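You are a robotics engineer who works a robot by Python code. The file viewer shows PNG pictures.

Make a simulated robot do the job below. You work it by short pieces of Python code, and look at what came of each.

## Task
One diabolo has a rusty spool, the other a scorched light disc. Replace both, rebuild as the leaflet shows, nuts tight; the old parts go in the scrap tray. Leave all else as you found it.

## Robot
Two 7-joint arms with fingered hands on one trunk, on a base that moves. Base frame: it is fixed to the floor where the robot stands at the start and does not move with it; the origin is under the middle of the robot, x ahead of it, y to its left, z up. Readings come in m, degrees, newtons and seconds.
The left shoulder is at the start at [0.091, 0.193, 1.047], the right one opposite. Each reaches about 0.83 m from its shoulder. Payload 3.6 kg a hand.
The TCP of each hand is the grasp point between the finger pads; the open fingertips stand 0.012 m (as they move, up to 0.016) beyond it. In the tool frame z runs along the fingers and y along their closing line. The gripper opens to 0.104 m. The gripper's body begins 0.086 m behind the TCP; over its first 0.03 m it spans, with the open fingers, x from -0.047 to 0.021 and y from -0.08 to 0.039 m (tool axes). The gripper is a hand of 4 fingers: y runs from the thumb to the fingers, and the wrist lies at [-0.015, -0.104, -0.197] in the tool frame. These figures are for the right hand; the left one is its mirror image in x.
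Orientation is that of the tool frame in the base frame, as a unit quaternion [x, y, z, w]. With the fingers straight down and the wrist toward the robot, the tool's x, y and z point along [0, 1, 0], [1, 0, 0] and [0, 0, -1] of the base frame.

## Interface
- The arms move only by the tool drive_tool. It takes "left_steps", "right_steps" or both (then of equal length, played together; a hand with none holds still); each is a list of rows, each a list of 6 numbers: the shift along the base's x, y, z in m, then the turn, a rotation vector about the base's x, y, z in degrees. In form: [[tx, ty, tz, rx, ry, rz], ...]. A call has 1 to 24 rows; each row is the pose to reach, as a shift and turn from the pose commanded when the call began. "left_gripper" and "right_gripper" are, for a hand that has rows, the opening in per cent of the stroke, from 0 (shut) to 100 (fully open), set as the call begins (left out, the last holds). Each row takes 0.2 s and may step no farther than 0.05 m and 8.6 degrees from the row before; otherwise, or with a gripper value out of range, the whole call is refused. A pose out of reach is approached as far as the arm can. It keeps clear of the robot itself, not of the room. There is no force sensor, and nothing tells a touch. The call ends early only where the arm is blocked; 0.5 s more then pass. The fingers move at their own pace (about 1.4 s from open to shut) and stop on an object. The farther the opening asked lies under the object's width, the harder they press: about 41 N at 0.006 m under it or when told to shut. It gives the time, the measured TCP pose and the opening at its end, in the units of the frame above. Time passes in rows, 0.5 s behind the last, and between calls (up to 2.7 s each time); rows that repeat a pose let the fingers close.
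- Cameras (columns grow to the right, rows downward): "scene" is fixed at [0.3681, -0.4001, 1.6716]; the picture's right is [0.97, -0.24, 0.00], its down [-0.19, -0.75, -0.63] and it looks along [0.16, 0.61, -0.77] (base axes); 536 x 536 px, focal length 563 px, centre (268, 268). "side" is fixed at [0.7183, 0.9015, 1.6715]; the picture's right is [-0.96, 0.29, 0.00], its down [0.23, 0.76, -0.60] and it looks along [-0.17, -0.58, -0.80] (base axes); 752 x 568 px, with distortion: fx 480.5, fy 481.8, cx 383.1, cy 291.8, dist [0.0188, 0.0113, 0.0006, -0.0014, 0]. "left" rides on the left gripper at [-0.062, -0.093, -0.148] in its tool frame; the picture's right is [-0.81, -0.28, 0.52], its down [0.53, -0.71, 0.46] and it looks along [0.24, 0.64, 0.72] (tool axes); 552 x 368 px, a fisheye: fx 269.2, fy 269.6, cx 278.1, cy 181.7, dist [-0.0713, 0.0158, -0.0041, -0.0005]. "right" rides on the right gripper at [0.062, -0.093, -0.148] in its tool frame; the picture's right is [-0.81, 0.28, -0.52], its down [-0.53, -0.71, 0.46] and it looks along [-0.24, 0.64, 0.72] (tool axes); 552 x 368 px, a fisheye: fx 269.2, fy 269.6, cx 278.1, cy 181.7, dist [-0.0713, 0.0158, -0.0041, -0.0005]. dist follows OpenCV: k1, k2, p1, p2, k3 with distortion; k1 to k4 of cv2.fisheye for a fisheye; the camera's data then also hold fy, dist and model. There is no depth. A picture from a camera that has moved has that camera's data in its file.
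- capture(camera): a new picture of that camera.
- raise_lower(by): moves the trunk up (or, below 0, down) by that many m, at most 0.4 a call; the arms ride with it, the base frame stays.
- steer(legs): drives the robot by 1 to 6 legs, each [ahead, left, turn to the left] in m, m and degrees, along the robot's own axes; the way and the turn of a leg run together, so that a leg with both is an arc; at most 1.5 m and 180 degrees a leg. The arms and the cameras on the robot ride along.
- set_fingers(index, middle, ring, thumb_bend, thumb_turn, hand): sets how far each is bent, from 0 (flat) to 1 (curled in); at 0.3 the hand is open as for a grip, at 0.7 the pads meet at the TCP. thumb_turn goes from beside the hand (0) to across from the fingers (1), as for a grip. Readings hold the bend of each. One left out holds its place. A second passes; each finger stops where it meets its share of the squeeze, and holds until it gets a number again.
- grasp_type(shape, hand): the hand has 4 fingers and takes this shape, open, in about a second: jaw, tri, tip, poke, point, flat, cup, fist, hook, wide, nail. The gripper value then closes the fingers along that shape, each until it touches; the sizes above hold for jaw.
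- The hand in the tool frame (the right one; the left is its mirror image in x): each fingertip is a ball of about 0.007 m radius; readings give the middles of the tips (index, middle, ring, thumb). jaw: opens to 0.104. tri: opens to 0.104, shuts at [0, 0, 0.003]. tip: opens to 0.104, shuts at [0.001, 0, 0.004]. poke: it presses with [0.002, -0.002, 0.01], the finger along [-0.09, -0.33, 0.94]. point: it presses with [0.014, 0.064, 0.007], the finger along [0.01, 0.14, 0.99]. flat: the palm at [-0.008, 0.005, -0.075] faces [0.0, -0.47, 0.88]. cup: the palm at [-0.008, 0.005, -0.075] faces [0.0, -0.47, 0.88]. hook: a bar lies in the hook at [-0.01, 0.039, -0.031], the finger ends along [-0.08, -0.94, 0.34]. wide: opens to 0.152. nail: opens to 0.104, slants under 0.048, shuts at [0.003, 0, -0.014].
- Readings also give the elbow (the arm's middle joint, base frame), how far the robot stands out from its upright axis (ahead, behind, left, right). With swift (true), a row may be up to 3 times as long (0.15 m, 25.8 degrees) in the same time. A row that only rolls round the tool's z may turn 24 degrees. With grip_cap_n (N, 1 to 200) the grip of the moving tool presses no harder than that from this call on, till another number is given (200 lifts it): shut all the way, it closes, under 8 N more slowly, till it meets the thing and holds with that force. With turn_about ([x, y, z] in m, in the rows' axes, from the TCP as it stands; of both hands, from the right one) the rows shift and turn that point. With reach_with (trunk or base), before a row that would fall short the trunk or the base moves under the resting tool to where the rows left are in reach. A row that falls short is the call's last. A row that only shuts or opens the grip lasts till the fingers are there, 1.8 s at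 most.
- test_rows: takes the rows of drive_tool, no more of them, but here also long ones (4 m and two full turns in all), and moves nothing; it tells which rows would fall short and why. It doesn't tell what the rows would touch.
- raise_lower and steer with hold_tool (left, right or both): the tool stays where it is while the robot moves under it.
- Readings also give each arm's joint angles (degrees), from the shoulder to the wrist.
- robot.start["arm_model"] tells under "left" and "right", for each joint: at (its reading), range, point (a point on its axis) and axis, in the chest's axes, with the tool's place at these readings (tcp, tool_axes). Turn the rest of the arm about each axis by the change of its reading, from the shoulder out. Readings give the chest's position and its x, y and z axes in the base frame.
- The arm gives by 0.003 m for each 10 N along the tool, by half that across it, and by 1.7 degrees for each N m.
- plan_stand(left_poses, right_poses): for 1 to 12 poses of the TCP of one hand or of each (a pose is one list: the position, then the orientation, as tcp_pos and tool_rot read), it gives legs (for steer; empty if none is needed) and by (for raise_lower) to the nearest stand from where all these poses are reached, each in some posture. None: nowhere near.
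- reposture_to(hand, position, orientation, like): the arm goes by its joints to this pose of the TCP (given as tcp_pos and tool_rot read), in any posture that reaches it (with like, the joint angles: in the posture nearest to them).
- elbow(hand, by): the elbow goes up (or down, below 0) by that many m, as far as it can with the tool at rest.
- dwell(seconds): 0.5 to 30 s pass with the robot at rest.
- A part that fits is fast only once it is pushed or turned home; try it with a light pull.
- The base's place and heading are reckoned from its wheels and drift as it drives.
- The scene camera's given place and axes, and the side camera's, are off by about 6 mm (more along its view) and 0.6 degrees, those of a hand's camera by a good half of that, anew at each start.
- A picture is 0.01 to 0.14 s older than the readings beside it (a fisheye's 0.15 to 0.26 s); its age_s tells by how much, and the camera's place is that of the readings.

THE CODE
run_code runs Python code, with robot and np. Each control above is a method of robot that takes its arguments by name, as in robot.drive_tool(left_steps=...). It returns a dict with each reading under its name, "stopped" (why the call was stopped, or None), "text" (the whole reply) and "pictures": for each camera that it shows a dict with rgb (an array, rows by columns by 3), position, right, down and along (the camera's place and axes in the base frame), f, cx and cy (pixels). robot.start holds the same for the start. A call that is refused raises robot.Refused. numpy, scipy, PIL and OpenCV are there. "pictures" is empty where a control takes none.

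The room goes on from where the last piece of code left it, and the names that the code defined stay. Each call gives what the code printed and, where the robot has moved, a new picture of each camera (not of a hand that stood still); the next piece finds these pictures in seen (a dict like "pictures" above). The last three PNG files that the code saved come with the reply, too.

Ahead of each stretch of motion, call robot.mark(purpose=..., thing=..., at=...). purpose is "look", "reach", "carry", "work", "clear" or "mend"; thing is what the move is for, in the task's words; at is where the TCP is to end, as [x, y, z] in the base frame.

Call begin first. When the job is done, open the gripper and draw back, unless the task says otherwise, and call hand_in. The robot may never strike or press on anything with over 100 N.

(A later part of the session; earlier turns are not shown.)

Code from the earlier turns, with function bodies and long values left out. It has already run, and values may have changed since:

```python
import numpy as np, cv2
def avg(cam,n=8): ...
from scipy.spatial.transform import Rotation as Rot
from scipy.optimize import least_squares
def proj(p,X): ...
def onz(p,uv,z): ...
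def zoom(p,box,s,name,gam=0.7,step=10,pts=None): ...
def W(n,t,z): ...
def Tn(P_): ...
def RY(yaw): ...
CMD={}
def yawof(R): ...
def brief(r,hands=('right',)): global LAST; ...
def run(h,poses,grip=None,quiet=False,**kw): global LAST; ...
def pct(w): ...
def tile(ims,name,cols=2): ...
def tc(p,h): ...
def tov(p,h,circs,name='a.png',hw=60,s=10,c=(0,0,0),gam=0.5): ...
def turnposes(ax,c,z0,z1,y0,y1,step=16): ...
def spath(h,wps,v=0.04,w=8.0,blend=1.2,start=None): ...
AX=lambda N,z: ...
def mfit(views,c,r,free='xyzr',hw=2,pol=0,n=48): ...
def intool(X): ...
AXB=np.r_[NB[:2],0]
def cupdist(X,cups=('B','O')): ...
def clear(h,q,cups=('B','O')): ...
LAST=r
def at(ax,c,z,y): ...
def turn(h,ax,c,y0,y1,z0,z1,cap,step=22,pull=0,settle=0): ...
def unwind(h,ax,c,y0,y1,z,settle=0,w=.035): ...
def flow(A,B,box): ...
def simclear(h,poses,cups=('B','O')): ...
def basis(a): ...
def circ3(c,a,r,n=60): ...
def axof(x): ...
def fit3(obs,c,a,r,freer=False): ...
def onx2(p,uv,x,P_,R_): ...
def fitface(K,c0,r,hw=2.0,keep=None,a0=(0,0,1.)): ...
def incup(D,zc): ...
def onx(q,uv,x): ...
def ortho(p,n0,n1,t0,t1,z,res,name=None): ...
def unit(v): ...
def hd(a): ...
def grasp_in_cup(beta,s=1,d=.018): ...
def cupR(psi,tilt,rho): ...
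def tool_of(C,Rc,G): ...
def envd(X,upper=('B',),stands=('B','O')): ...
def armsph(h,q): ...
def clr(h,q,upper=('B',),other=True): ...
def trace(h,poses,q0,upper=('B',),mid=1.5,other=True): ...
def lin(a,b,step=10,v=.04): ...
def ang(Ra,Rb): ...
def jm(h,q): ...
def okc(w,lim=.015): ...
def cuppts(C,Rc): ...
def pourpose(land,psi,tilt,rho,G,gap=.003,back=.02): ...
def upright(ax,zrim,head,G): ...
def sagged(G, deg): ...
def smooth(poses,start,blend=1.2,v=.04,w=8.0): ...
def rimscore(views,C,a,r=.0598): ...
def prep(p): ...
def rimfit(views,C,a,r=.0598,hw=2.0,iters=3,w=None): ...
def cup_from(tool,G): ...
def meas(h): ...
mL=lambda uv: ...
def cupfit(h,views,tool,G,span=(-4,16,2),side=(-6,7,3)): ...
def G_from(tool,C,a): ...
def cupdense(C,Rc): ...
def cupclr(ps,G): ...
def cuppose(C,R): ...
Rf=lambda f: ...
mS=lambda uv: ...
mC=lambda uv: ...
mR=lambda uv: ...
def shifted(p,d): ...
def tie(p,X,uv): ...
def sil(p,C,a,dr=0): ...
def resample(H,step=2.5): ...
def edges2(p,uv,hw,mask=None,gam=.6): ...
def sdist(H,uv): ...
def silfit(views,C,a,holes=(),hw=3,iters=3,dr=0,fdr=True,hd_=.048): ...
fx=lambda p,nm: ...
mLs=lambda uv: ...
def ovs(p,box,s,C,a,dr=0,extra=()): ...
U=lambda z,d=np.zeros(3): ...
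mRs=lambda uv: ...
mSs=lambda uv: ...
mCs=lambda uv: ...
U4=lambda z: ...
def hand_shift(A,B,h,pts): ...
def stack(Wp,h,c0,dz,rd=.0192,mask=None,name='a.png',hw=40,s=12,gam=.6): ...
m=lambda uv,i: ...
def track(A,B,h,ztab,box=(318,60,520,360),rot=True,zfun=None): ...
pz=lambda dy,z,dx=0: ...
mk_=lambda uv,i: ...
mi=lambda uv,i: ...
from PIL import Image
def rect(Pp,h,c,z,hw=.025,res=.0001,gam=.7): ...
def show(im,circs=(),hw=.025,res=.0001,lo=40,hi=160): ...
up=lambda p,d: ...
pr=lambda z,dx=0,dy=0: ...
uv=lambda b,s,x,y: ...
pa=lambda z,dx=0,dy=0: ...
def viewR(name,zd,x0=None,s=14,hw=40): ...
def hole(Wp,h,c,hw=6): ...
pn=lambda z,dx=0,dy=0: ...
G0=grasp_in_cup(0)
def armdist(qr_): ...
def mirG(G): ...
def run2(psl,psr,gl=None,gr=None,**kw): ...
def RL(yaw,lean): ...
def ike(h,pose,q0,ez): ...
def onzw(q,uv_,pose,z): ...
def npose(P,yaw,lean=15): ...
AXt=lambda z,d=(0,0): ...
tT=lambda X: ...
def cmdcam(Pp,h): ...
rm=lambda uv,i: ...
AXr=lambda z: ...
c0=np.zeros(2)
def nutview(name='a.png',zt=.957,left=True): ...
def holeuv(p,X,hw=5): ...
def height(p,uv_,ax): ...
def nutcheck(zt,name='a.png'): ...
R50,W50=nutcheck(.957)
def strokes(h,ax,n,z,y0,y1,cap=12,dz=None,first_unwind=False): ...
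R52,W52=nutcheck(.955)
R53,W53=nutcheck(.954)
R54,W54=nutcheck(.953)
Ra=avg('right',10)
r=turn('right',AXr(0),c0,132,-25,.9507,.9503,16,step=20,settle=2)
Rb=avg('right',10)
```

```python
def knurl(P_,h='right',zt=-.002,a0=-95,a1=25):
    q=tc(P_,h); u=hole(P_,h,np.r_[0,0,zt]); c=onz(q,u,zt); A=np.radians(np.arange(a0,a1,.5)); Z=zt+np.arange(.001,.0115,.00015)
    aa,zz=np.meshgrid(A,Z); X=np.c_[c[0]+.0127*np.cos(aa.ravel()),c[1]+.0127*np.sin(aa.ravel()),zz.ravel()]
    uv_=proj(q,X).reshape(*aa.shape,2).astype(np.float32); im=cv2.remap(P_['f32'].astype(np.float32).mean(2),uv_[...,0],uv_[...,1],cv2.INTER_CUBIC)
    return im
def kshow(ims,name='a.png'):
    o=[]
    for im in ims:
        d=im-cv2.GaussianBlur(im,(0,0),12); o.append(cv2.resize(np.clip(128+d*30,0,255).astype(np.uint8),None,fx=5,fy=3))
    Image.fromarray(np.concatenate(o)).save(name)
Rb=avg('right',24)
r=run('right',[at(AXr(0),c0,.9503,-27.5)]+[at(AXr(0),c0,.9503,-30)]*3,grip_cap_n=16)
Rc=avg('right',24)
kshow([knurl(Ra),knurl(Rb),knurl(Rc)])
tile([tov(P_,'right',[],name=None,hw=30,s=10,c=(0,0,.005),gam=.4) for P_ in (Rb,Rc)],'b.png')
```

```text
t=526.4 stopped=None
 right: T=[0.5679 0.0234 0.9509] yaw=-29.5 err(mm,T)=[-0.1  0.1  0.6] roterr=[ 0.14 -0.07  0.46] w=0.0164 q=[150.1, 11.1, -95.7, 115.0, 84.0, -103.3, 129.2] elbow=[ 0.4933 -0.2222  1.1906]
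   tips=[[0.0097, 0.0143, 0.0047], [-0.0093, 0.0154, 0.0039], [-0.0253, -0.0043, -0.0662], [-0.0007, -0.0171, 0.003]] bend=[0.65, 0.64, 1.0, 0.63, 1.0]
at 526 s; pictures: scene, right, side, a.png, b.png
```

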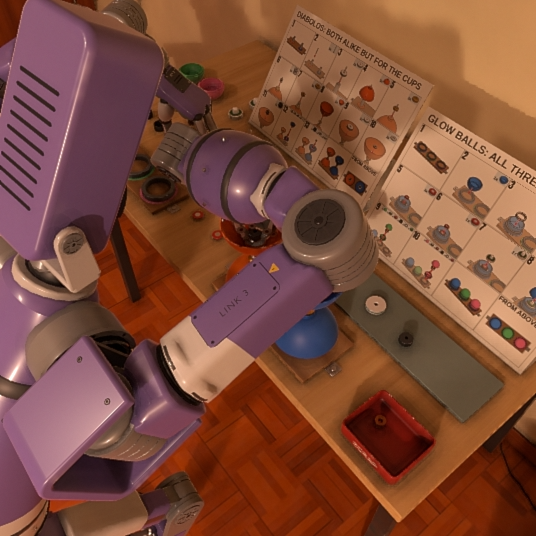

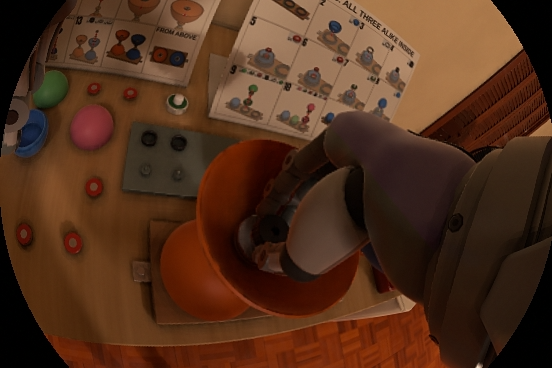

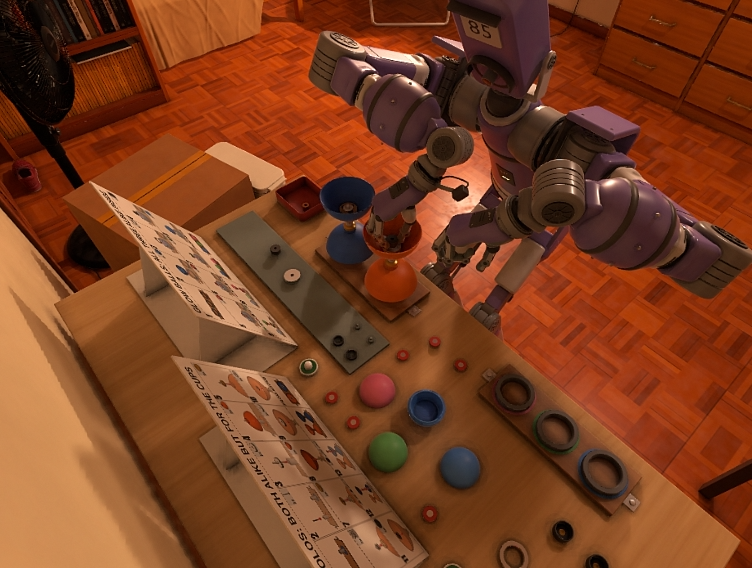

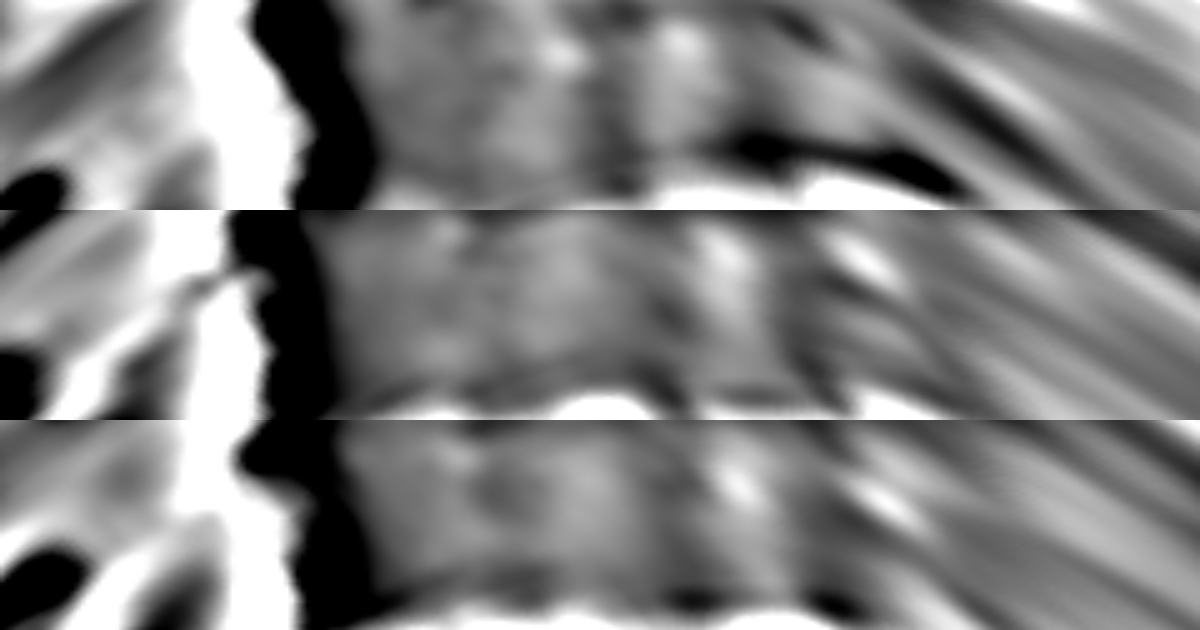

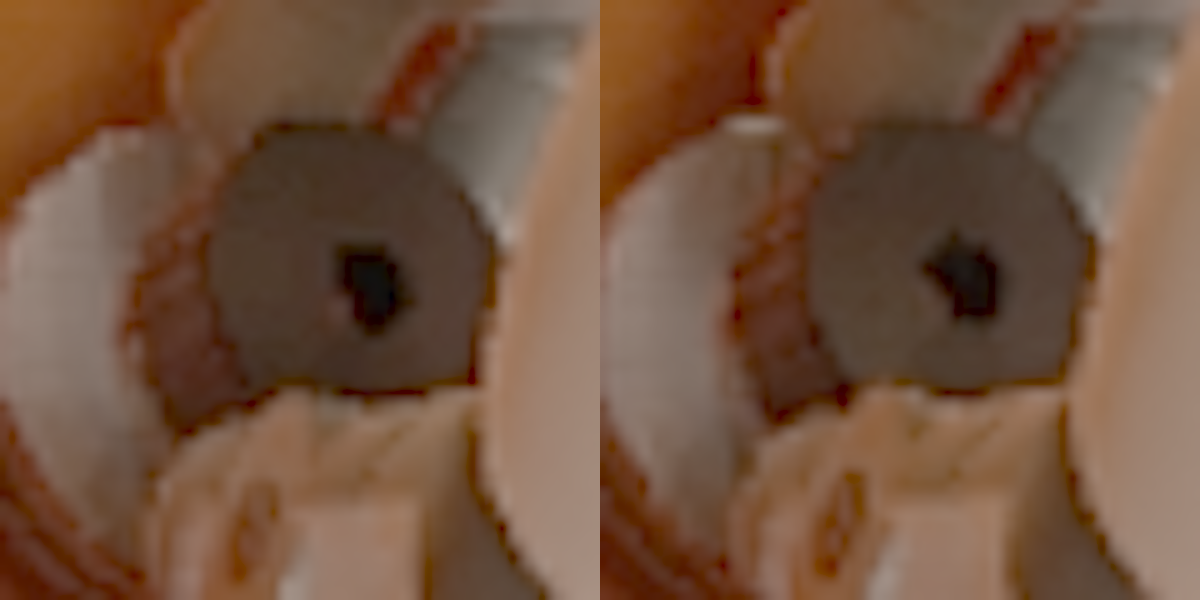

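```python
unwind('right',AXr(0),c0,-30,132,.9503,settle=1,w=.036)
r=run('right',[tuple(CMD['right'])],grip=0,grip_cap_n=24,quiet=True); print(r['right_fingertips'],r['right_bend'])
Ra=avg('right',16)
r=turn('right',AXr(0),c0,132,72,.9503,.9501,24,step=15,settle=2); print(r['right_fingertips'],r['right_bend']); brief(r)
Rb=avg('right',16)
kshow([knurl(Ra),knurl(Rb)])
tile([tov(P_,'right',[],name=None,hw=30,s=10,c=(0,0,.005),gam=.4) for P_ in (Ra,Rb)],'b.png')
```

```text
[[0.009, 0.0152, 0.004], [-0.008, 0.0151, 0.0045], [-0.0254, -0.0075, -0.0614], [-0.0002, -0.0174, 0.0031]] [0.64, 0.64, 0.98, 0.63, 1.0]
turn 132 72 [-0.0024 -0.0001] 0.0168 0.0134 [137.1, 37.2, -86.9, 116.2, 98.2, -58.2, 8.2] (np.float64(-1.1), np.float64(0.2))
[[0.01, 0.0111, 0.004], [-0.0082, 0.0156, 0.0047], [-0.0247, -0.0049, -0.0659], [-0.0049, -0.0167, 0.0024]] [0.66, 0.63, 1.0, 0.63, 1.0]
t=533.2 stopped=None
 right: T=[0.5679 0.0239 0.949 ] yaw=72.5 err(mm,T)=[-0.1  0.5 -1.1] roterr=[ 0.17 -0.19  0.51] w=0.0134 q=[137.1, 37.2, -86.9, 116.2, 98.2, -58.2, 8.2] elbow=[ 0.4719 -0.3576  1.1149]
   tips=[[0.01, 0.0111, 0.004], [-0.0082, 0.0156, 0.0047], [-0.0247, -0.0049, -0.0659], [-0.0049, -0.0167, 0.0024]] bend=[0.66, 0.63, 1.0, 0.63, 1.0]
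at 533 s; pictures: scene, right, side, a.png, b.png
```

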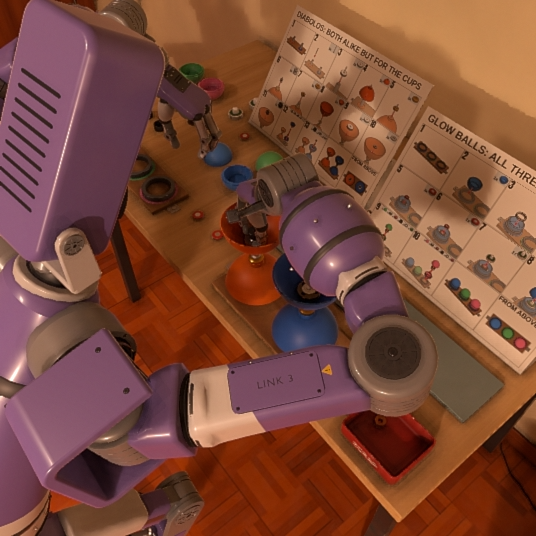

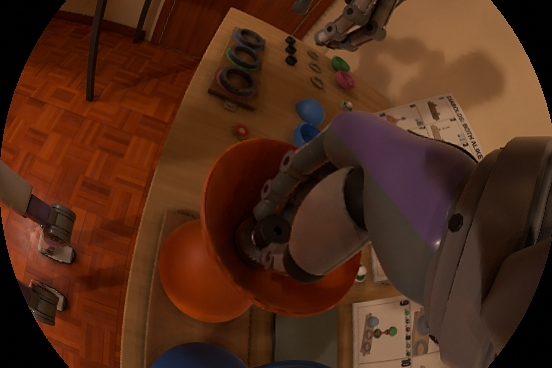

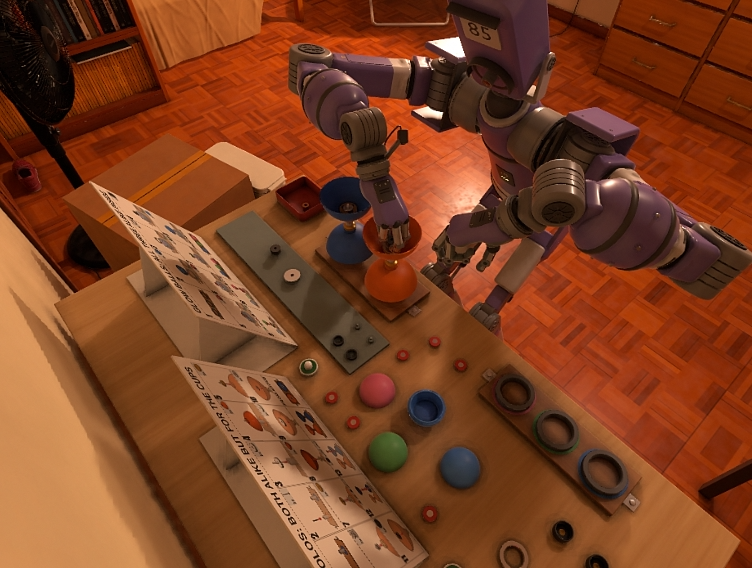

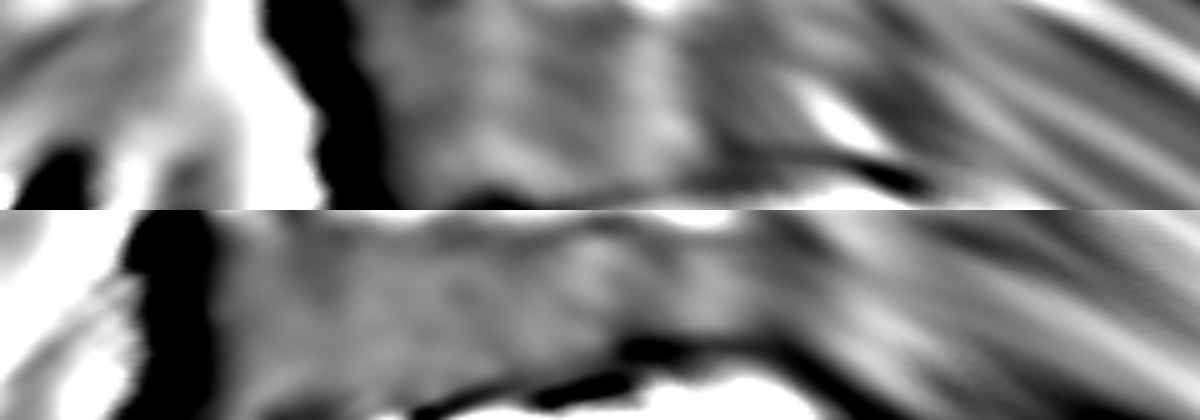

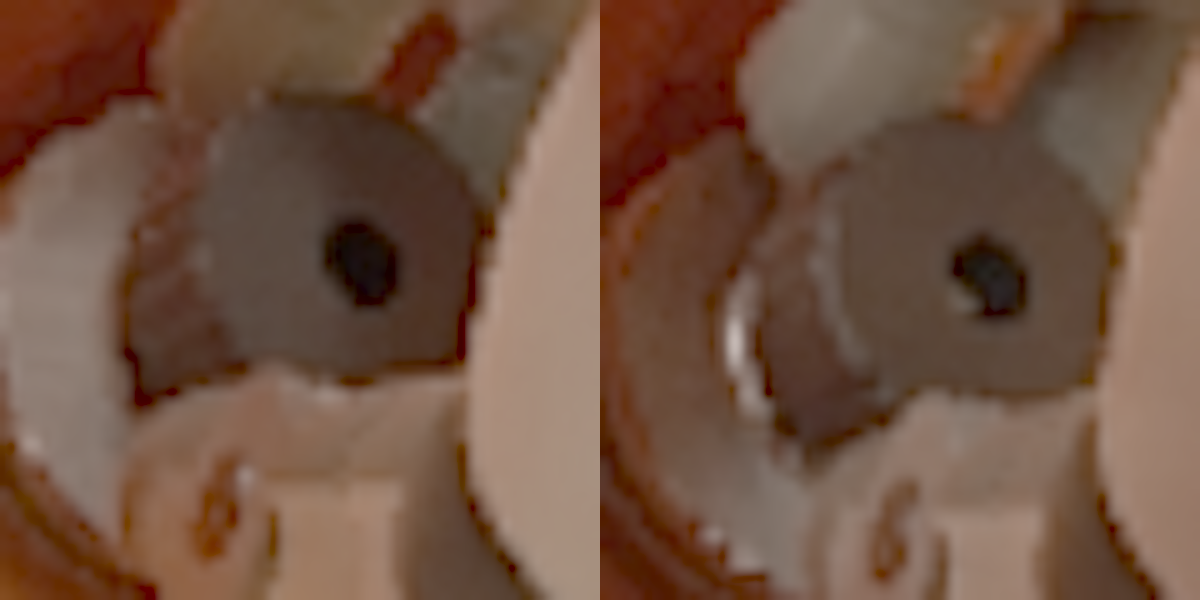

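```python
Rb=avg('right',30)
r=run('right',[at(AXr(0),c0,.9501,68.5)]+[at(AXr(0),c0,.9501,65)]*3,grip_cap_n=24)
Rc=avg('right',30)
def knurl2(P_,c,h='right',a0=-95,a1=25):
    q=tc(P_,h); A=np.radians(np.arange(a0,a1,.5)); Z=c[2]+np.arange(.0,.0105,.00015)
    aa,zz=np.meshgrid(A,Z); X=np.c_[c[0]+.0127*np.cos(aa.ravel()),c[1]+.0127*np.sin(aa.ravel()),zz.ravel()]
    uv_=proj(q,X).reshape(*aa.shape,2).astype(np.float32); return cv2.remap(P_['f32'].astype(np.float32).mean(2),uv_[...,0],uv_[...,1],cv2.INTER_CUBIC)
kshow([knurl(Rb),knurl(Rc)])
tile([tov(P_,'right',[],name=None,hw=30,s=10,c=(0,0,.005),gam=.4) for P_ in (Rb,Rc)],'b.png')
```

```text
t=534.1 stopped=None
 right: T=[0.5679 0.0237 0.949 ] yaw=65.6 err(mm,T)=[-0.   0.4 -1.1] roterr=[ 0.16 -0.2   0.63] w=0.0132 q=[139.5, 37.4, -89.3, 118.7, 93.4, -57.1, 18.9] elbow=[ 0.4654 -0.3592  1.1247]
   tips=[[0.0107, 0.013, 0.0033], [-0.0074, 0.0142, 0.0042], [-0.0247, -0.0049, -0.0659], [-0.0014, -0.0174, 0.0026]] bend=[0.65, 0.64, 1.0, 0.63, 1.0]
at 534 s; pictures: scene, right, side, a.png, b.png
```

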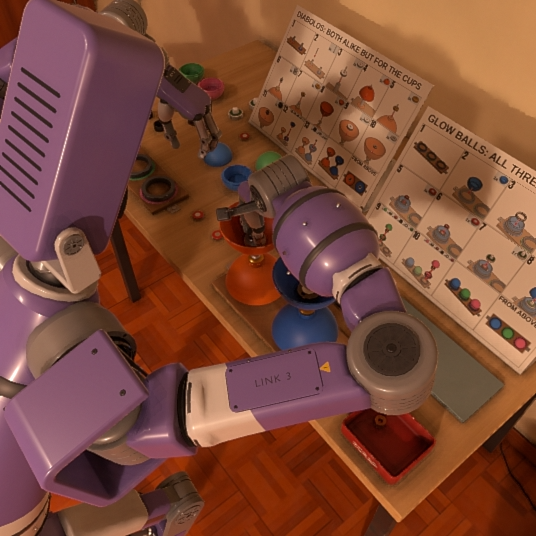

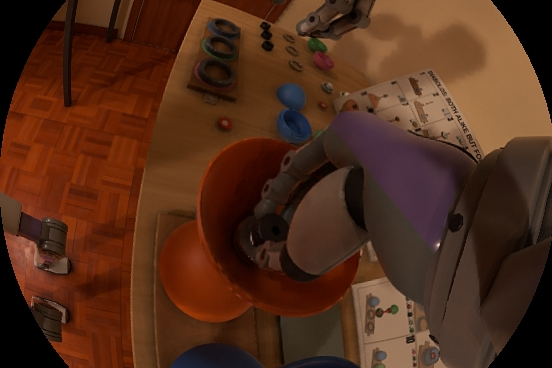

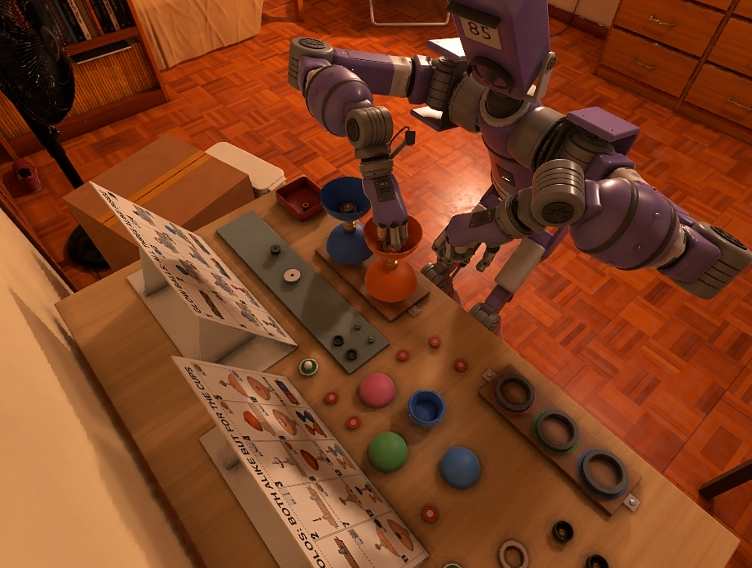

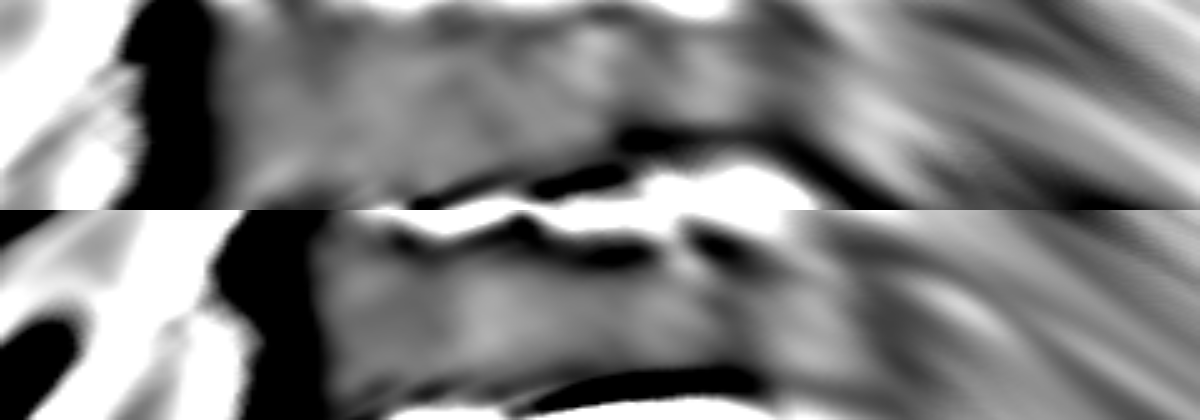

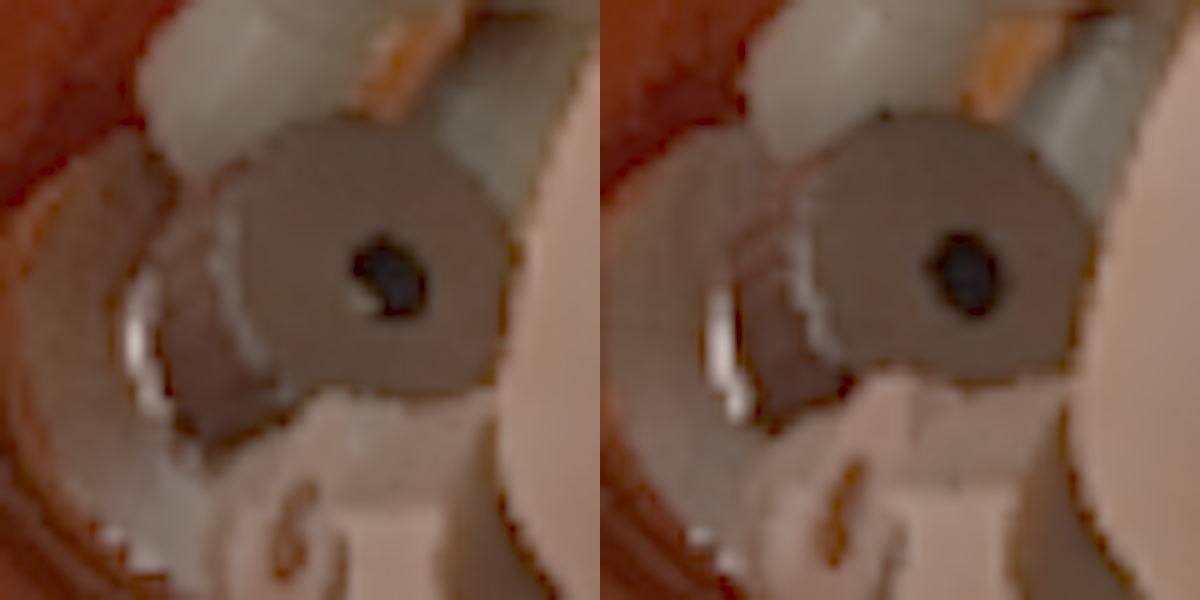

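```python
r=turn('right',AXr(0),c0,65,-25,.9501,.950,24,step=15,settle=2); print(r['right_fingertips'],r['right_bend']); brief(r)
r=run('right',[tuple(CMD['right'])]*3,grip=pct(.036),quiet=True)
R55,W55=nutcheck(.953); R55=avg('right',30)
kshow([knurl(P_) for P_ in (R50,R52,R53,R54,R55)],'b.png')
```

```text
turn 65 -25 [-0.0098  0.0164] 0.0249 0.0006 [152.6, 12.3, -97.4, 116.4, 84.1, -99.3, 125.3] (np.float64(1.0), np.float64(1.4))
[[0.0046, -0.0039, 0.0], [-0.0104, -0.0085, -0.0036], [-0.0247, -0.0049, -0.0659], [0.015, 0.0181, -0.0112]] [0.74, 0.76, 1.0, 0.86, 0.96]
t=536.6 stopped=None
 right: T=[0.5681 0.0226 0.951 ] yaw=-25.1 err(mm,T)=[ 0.1 -0.7  1. ] roterr=[-0.19  0.18 -0.09] w=0.0006 q=[152.6, 12.3, -97.4, 116.4, 84.1, -99.3, 125.3] elbow=[ 0.488  -0.2313  1.2   ]
   tips=[[0.0046, -0.0039, 0.0], [-0.0104, -0.0085, -0.0036], [-0.0247, -0.0049, -0.0659], [0.015, 0.0181, -0.0112]] bend=[0.74, 0.76, 1.0, 0.86, 0.96]
rim(tool) [  0.8  -0.4 -25. ] 0.11 | nut under rim (right cam) mm 22.0 lat 1.1 | left cam uv [330.55 108.52] (np.float64(0.9536), 0.3)
at 538 s; pictures: scene, right, side, a.png, b.png
```

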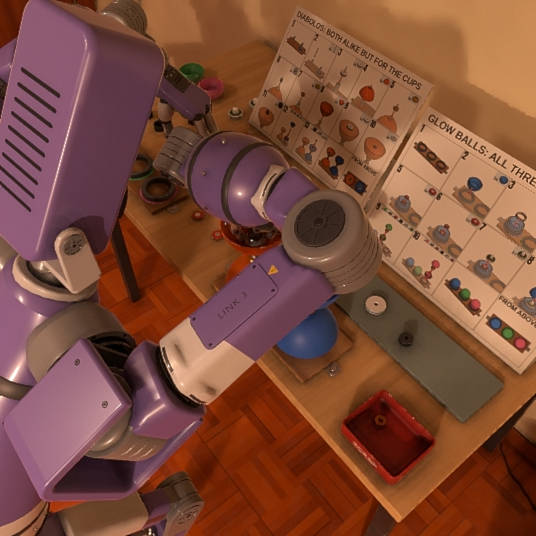

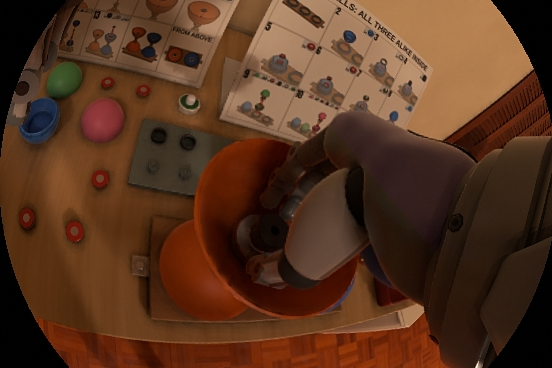

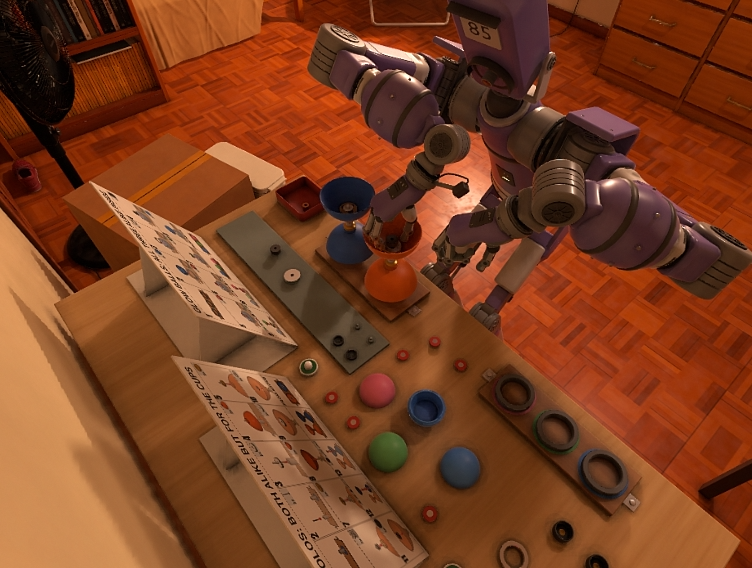

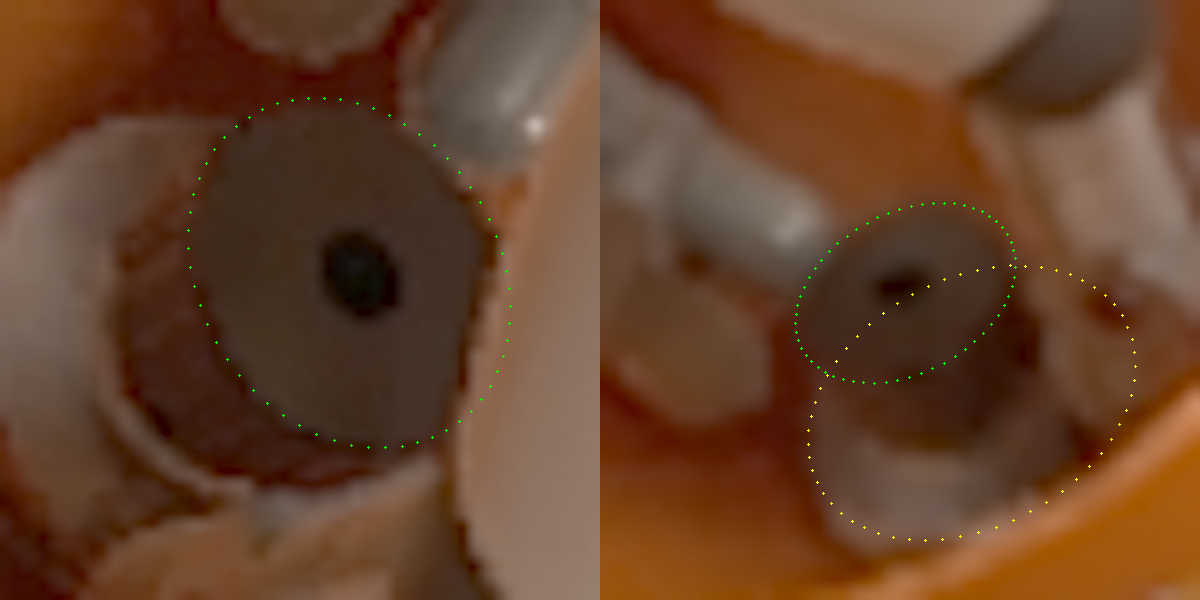

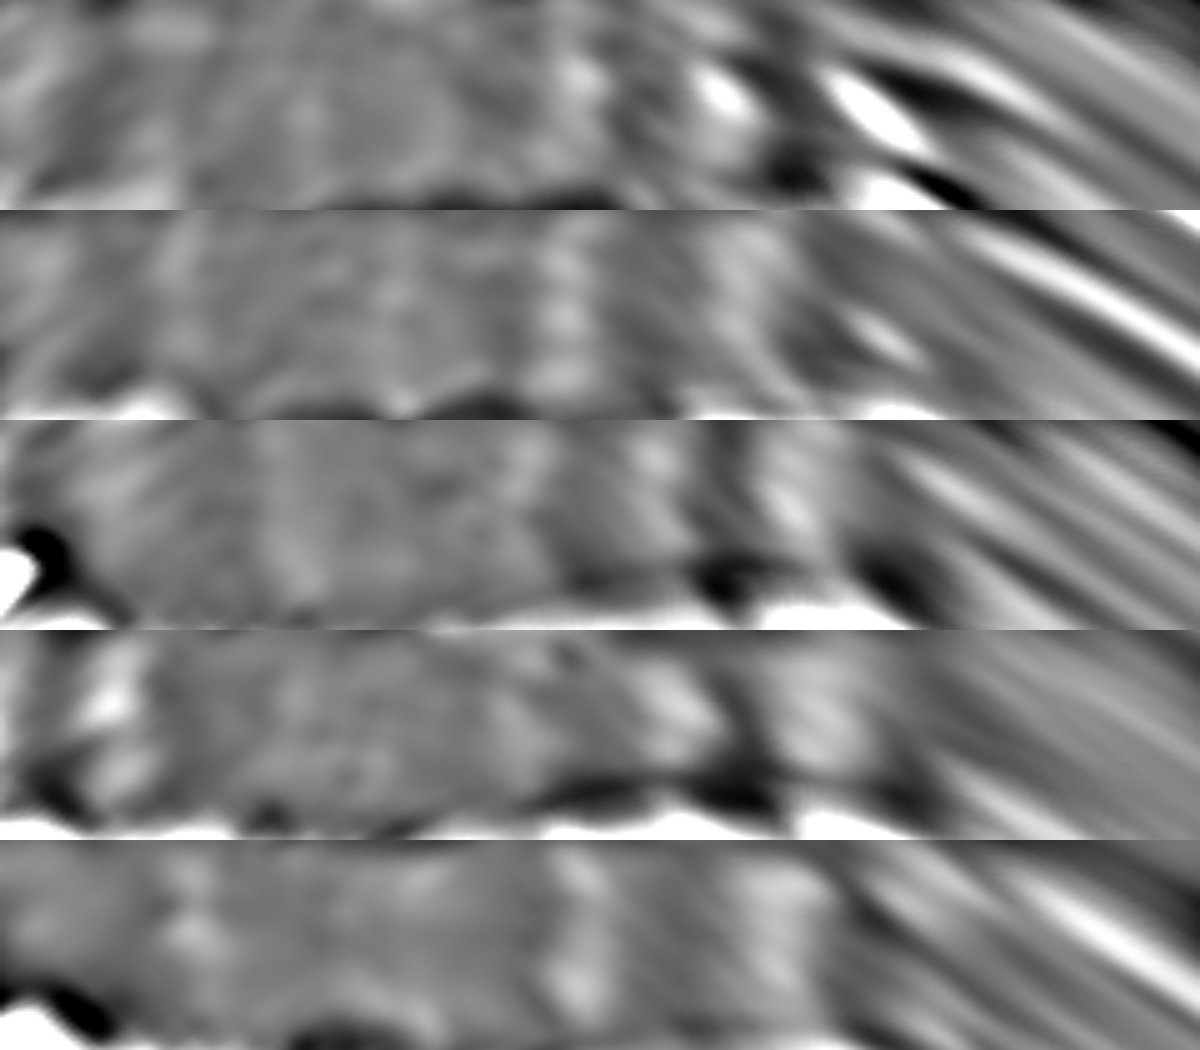

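```python
W55=avg('left',30)
def reg(A,B,box,mask=None):
    g=lambda P_:cv2.GaussianBlur((255*(np.clip(P_['f32'],0,255)/255)**.6).astype(np.float32),(0,0),.7)
    a=g(A); b=g(B); x0,y0,x1,y1=box; yy,xx=np.mgrid[y0:y1,x0:x1].astype(np.float32); m=np.ones(xx.shape,bool) if mask is None else mask(xx,yy)
    ta=a[y0:y1,x0:x1][m]
    from scipy.ndimage import map_coordinates
    def f(d):
        tb=np.stack([map_coordinates(b[...,c],[yy[m]+d[1],xx[m]+d[0]],order=3) for c in range(3)],1); return ((tb-tb.mean(0))-(ta-ta.mean(0))).ravel()
    s=least_squares(f,[.01,.01],loss='soft_l1',f_scale=2,diff_step=None,x_scale=1); return np.round(s.x,2)
boxes={'rim near':(318,122,362,146),'rim left':(281,85,300,125),'spool':(342,132,364,150),'lower cup':(328,160,400,202),'board':(330,195,410,226),'blue rim':(298,18,372,62),'nut':(323,101,339,113),'disc':(321,116,336,133),'table':(295,245,360,330)}
for k,bx in boxes.items(): print(k,[reg(W50,P_,bx) for P_ in (W52,W53,W54,W55)])
tile([zoom(P_,(275,10,415,230),4,None,gam=.6,step=20) for P_ in (W54,W55)],'a.png')
```

```text
rim near [array([-0.06, -0.06]), array([-0.11, -0.06]), array([-0.06, -0.13]), array([-0.2 ,  0.23])]
rim left [array([0.12, 0.81]), array([-0.46,  2.05]), array([0.04, 1.2 ]), array([-0.12,  1.84])]
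spool [array([-0.1 ,  0.01]), array([-0.11, -0.05]), array([-0.04, -0.05]), array([-0.21,  0.02])]
lower cup [array([-0.11, -0.1 ]), array([-0.11, -0.09]), array([-0.12, -0.14]), array([-0.11, -0.18])]
board [array([-0.04,  0.  ]), array([-0.08,  0.01]), array([-0.06,  0.02]), array([-0.06,  0.02])]
blue rim [array([0.24, 2.16]), array([-0.22,  3.48]), array([0.92, 3.94]), array([0.55, 4.75])]
nut [array([0.73, 0.59]), array([0.61, 1.23]), array([1.03, 1.56]), array([0.79, 1.72])]
disc [array([ 0.05, -0.17]), array([-0.01, -0.12]), array([-0.26, -0.28]), array([-0.4 ,  0.28])]
table [array([-0.02, -0.01]), array([-0.04, -0.03]), array([-0.03, -0.03]), array([-0.01, -0.01])]
at 538 s; pictures: a.png
```

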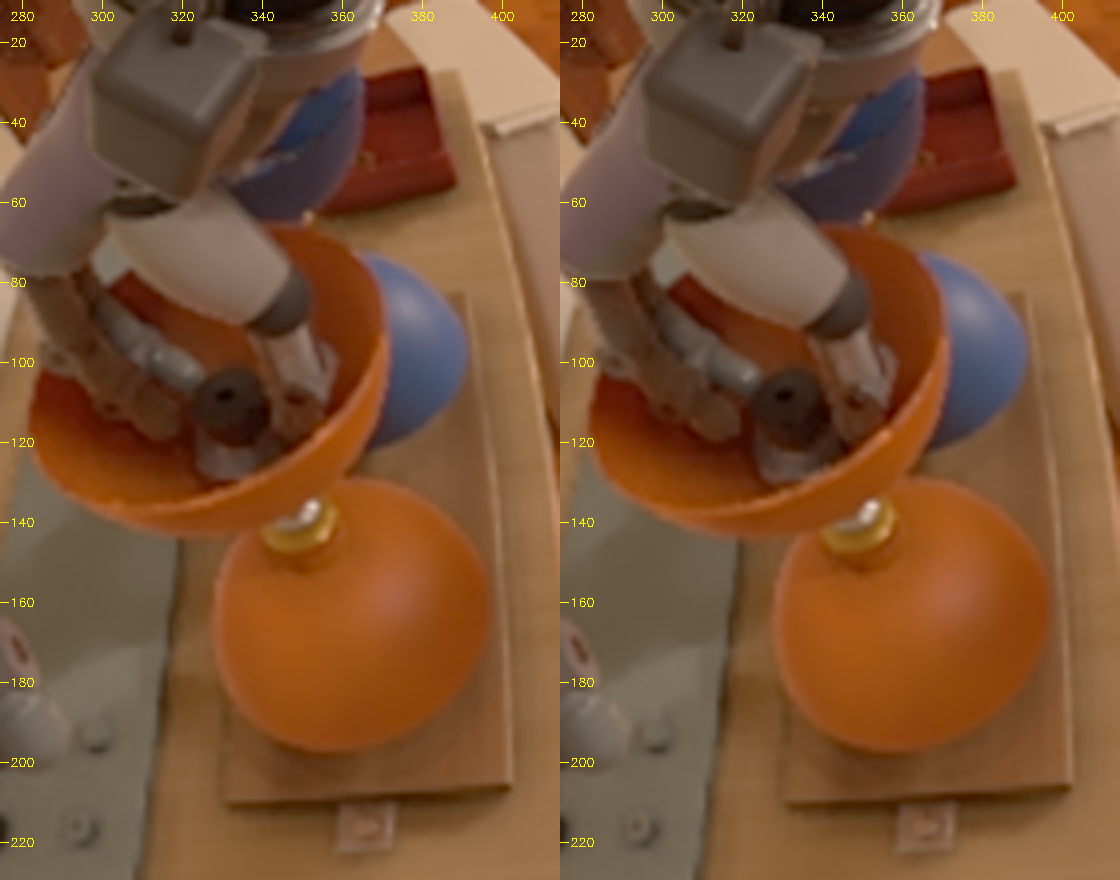

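```python
def turn2(h,ax,y0,y1,z0,z1,cap,w=.010,step=15,settle=1):
    r=run(h,[tuple(CMD[h])],grip=pct(w),grip_cap_n=cap,quiet=True); print('  grip',r[h+'_fingertips'],r[h+'_gripper_width'])
    ps=turnposes(ax,c0,z0,z1,y0,y1,step); ps+=[ps[-1]]*settle
    r=run(h,ps,grip_cap_n=cap,quiet=True); print('  end ',r[h+'_fingertips'],r[h+'_gripper_width'],r[h+'_bend'],round(yawof(Rot.from_quat(r[h+'_tool_rot']).as_matrix()),2)); return r
unwind('right',AXr(0),c0,-25,132,.9515,settle=1,w=.036)
R56a=avg('right',10); q=tc(R56a,'right'); print(onz(q,hole(R56a,'right',np.r_[0,0,-.002]),-.002))
r=turn2('right',AXr(0),132,55,.9515,.9513,20,settle=0)
R56b=avg('right',10)
tile([tov(P_,'right',[],name=None,hw=30,s=10,c=(0,0,.005),gam=.4) for P_ in (R56a,R56b)],'b.png')
```

```text
[ 0.0006 -0.0003 -0.002 ]
  grip [[0.009, 0.0159, 0.0034], [-0.009, 0.0166, 0.0041], [-0.0249, -0.0068, -0.0603], [0.0001, -0.0166, 0.0043]] 0.0166
  end  [[0.0096, 0.0143, 0.0043], [-0.0105, 0.0155, 0.0037], [-0.0245, -0.0047, -0.0655], [-0.0037, -0.016, 0.0025]] 0.0152 [0.65, 0.63, 1.0, 0.63, 1.0] 55.19
at 544 s; pictures: scene, right, side, b.png
```

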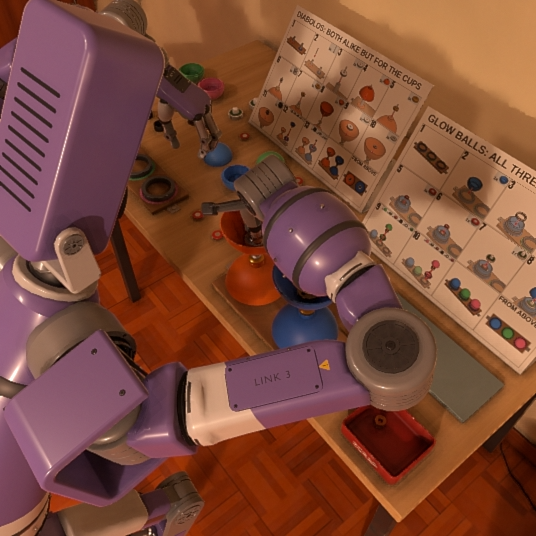

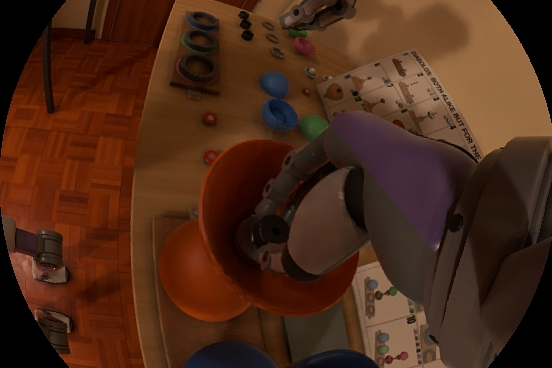

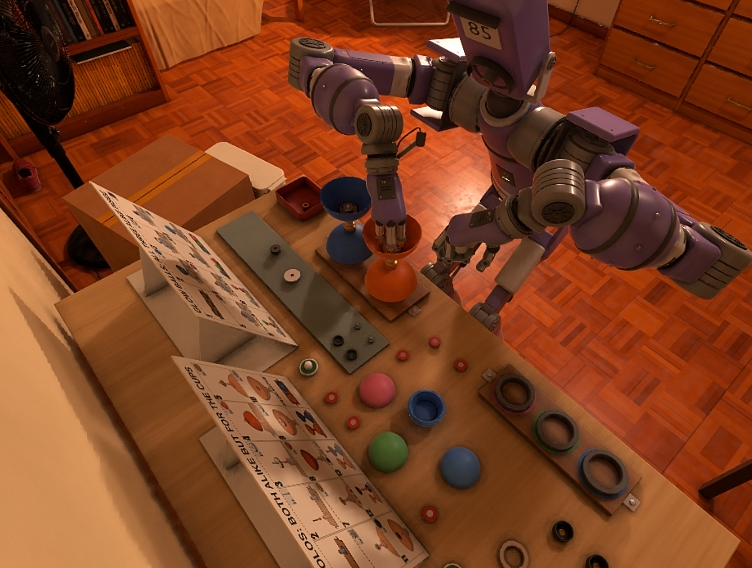

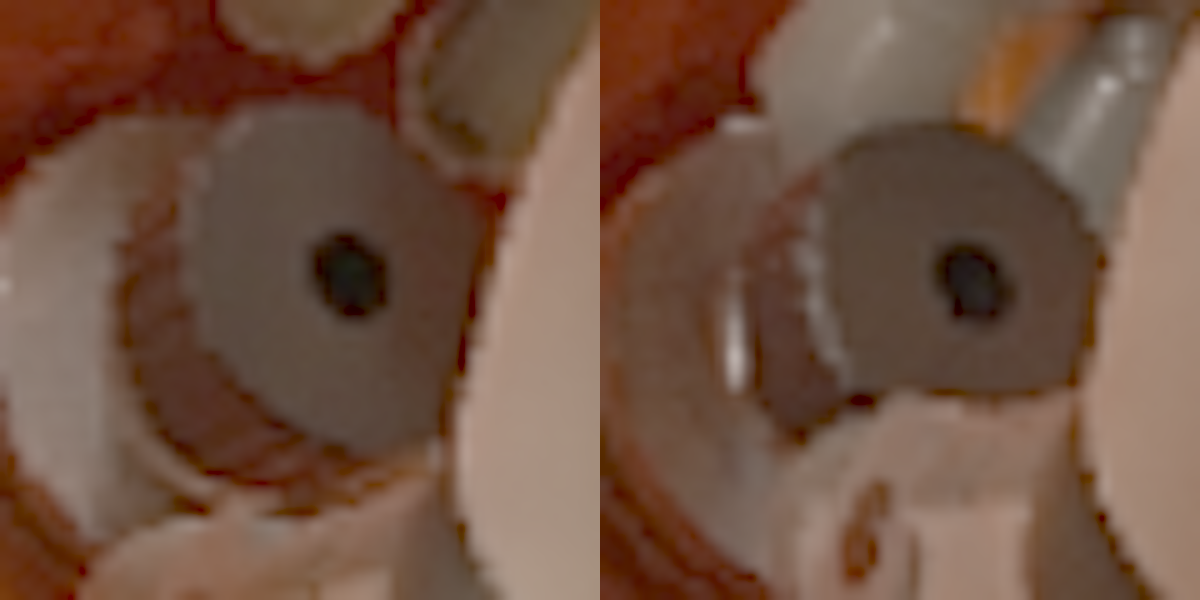

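```python
ps=turnposes(AXr(0),c0,.9513,.9512,55,-25,15)
r=run('right',ps,grip_cap_n=20,quiet=True); print('  end ',r['right_fingertips'],r['right_gripper_width'])
r=run('right',[tuple(CMD['right'])]*3,grip=pct(.036),quiet=True)
R57,W57=nutcheck(.953); W57=avg('left',30)
for k in ('rim near','spool','lower cup','nut','disc','table'): print(k,[reg(W50,P_,boxes[k]) for P_ in (W52,W53,W54,W55,W57)])
```

```text
end  [[0.0074, 0.0119, 0.0042], [-0.0091, 0.0109, 0.0022], [-0.0252, -0.006, -0.0588], [0.0032, -0.0057, -0.0003]] 0.0099
rim(tool) [  0.5   0.8 -24.3] 0.144 | nut under rim (right cam) mm 23.1 lat 0.7 | left cam uv [330.75 108.63] (np.float64(0.9533), 0.1)
rim near [array([-0.06, -0.06]), array([-0.11, -0.06]), array([-0.06, -0.13]), array([-0.2 ,  0.23]), array([-0.13,  0.17])]
spool [array([-0.1 ,  0.01]), array([-0.11, -0.05]), array([-0.04, -0.05]), array([-0.21,  0.02]), array([-0.07,  0.05])]
lower cup [array([-0.11, -0.1 ]), array([-0.11, -0.09]), array([-0.12, -0.14]), array([-0.11, -0.18]), array([-0.12, -0.12])]
nut [array([0.73, 0.59]), array([0.61, 1.23]), array([1.03, 1.56]), array([0.79, 1.72]), array([0.92, 1.82])]
disc [array([ 0.05, -0.17]), array([-0.01, -0.12]), array([-0.26, -0.28]), array([-0.4 ,  0.28]), array([-0.44,  0.36])]
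table [array([-0.02, -0.01]), array([-0.04, -0.03]), array([-0.03, -0.03]), array([-0.01, -0.01]), array([-0.02, -0.01])]
at 548 s; pictures: scene, right, side, a.png
```

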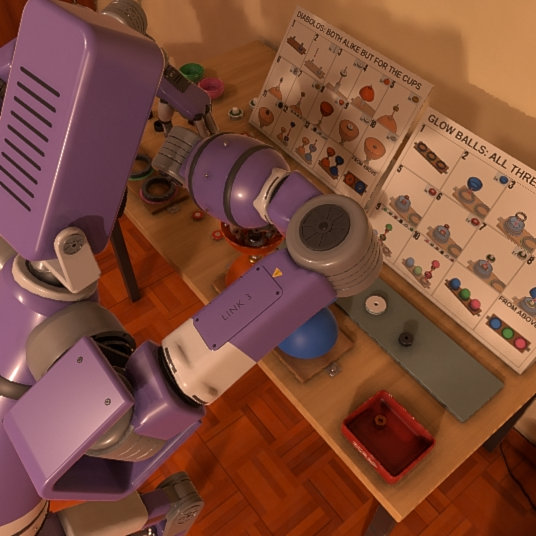

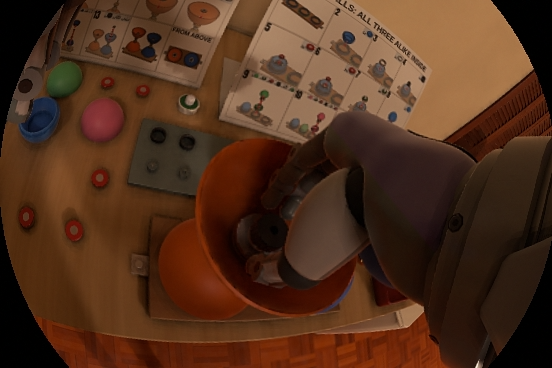

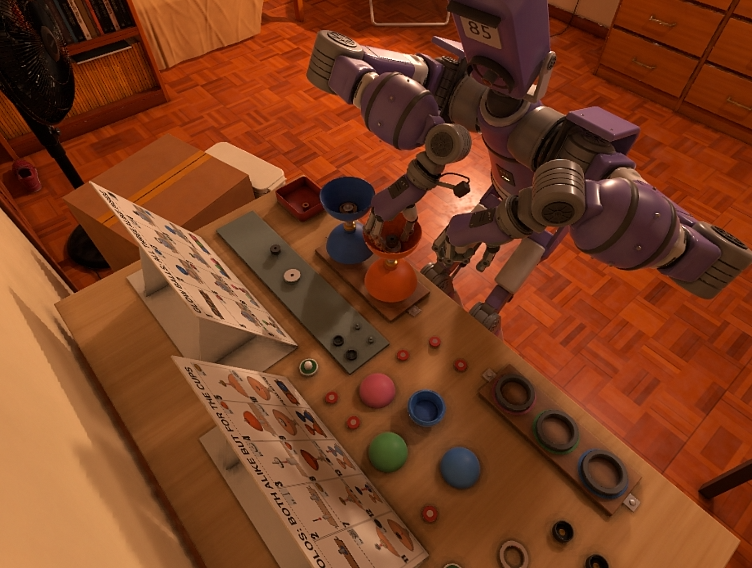

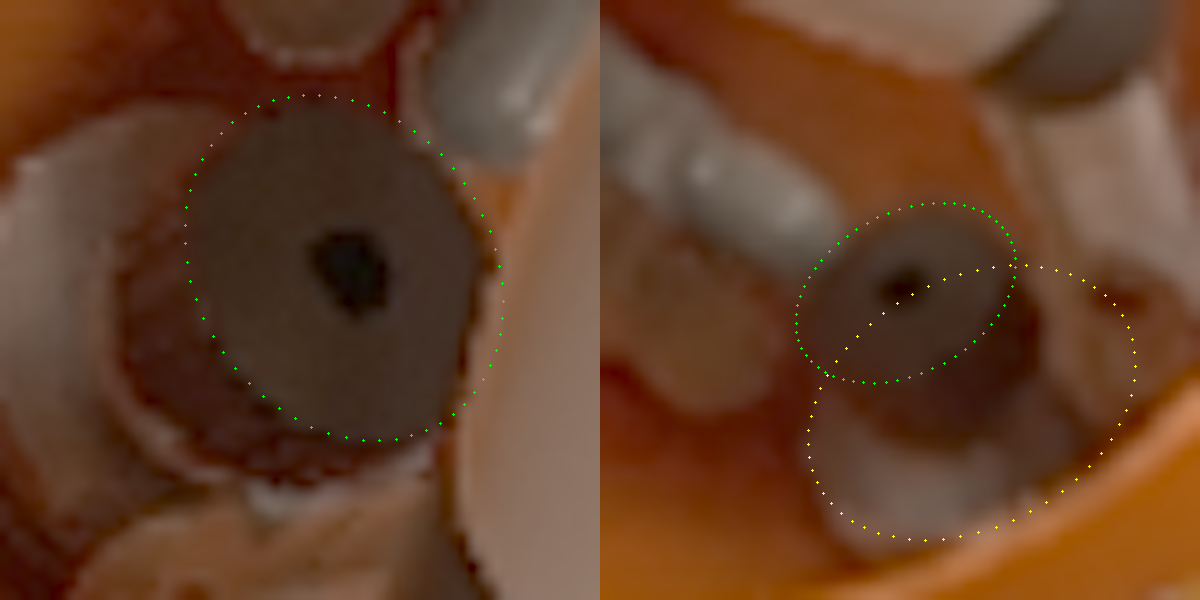

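```python
qR=LAST['right_joint angles']; qL=LAST['left_joint angles']
AXBr=AXB.copy(); print(Tn(AXB))
gB=upright(AXB,.974,-90,G0); preB=(gB[0]-.045*gB[1][:,2],gB[1])
way=[(AXr(.985),RY(-20),.02),(AXr(1.01)+W(0,-.02,0),RY(0)),(W(.567,-.13,1.03),RY(60)@Rot.from_euler('x',-15,degrees=True).as_matrix()),(gB[0]-.062*gB[1][:,2],gB[1]),(preB[0],preB[1],.012)]
print(np.round(gB[1].T@RY(90),3))
psR=smooth(way,CMD['right'],blend=1.5,w=8); psR+=[psR[-1]]*2
psL=[tuple(CMD['left'])]*8+spath('left',[(W(.562,.04,1.02),-55)],blend=2.5,v=.025)
n=max(len(psL),len(psR)); psL+=[psL[-1]]*(n-len(psL)); psR+=[psR[-1]]*(n-len(psR))
a_=trace('left',psL,qL,upper=('B','O'),other=False); b_=trace('right',psR[3:],qR,upper=('B','O'),other=False); print(n,a_[1:4],b_[1:4])
d=[]
for a,b in zip(a_[4][3:],b_[4]):
    X,r_,_,_=armsph('left',a); Y,r2,_,_=armsph('right',b); d.append(round(float((np.linalg.norm(X[:,None]-Y[None],axis=2)-r_[:,None]-r2[None]).min()),3))
print(d)
print([np.round(Tn(p[0]),3).tolist() for p in psR])
```

```text
[ 0.5669 -0.1209  0.    ]
[[ 1.    -0.     0.   ]
 [ 0.     0.914 -0.407]
 [ 0.     0.407  0.914]]
21 (np.float64(0.0), 22, {'table': 0.235, 'B': 0.089, 'O': 0.048, 'leaf': 0.327, 'tray': 0.368, 'balls': 0.214}) (np.float64(0.0), 12, {'table': 0.215, 'B': 0.035, 'O': 0.028, 'leaf': 0.258, 'tray': 0.197, 'balls': 0.287})
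[0.088, 0.113, 0.144, 0.17, 0.185, 0.194, 0.195, 0.187, 0.178, 0.17, 0.163, 0.157, 0.161, 0.166, 0.165, 0.163, 0.163, 0.163]
[[0.568, 0.023, 0.958], [0.568, 0.023, 0.975], [0.568, 0.019, 0.99], [0.568, 0.011, 1.0], [0.568, 0.002, 1.008], [0.568, -0.014, 1.013], [0.568, -0.031, 1.015], [0.568, -0.048, 1.018], [0.567, -0.065, 1.02], [0.567, -0.082, 1.023], [0.567, -0.099, 1.025], [0.567, -0.116, 1.028], [0.567, -0.133, 1.029], [0.567, -0.151, 1.026], [0.567, -0.168, 1.022], [0.567, -0.186, 1.019], [0.567, -0.196, 1.013], [0.567, -0.195, 1.004], [0.567, -0.193, 1.0], [0.567, -0.193, 1.0], [0.567, -0.193, 1.0]]
at 548 s; pictures: none, as the robot has not moved
```

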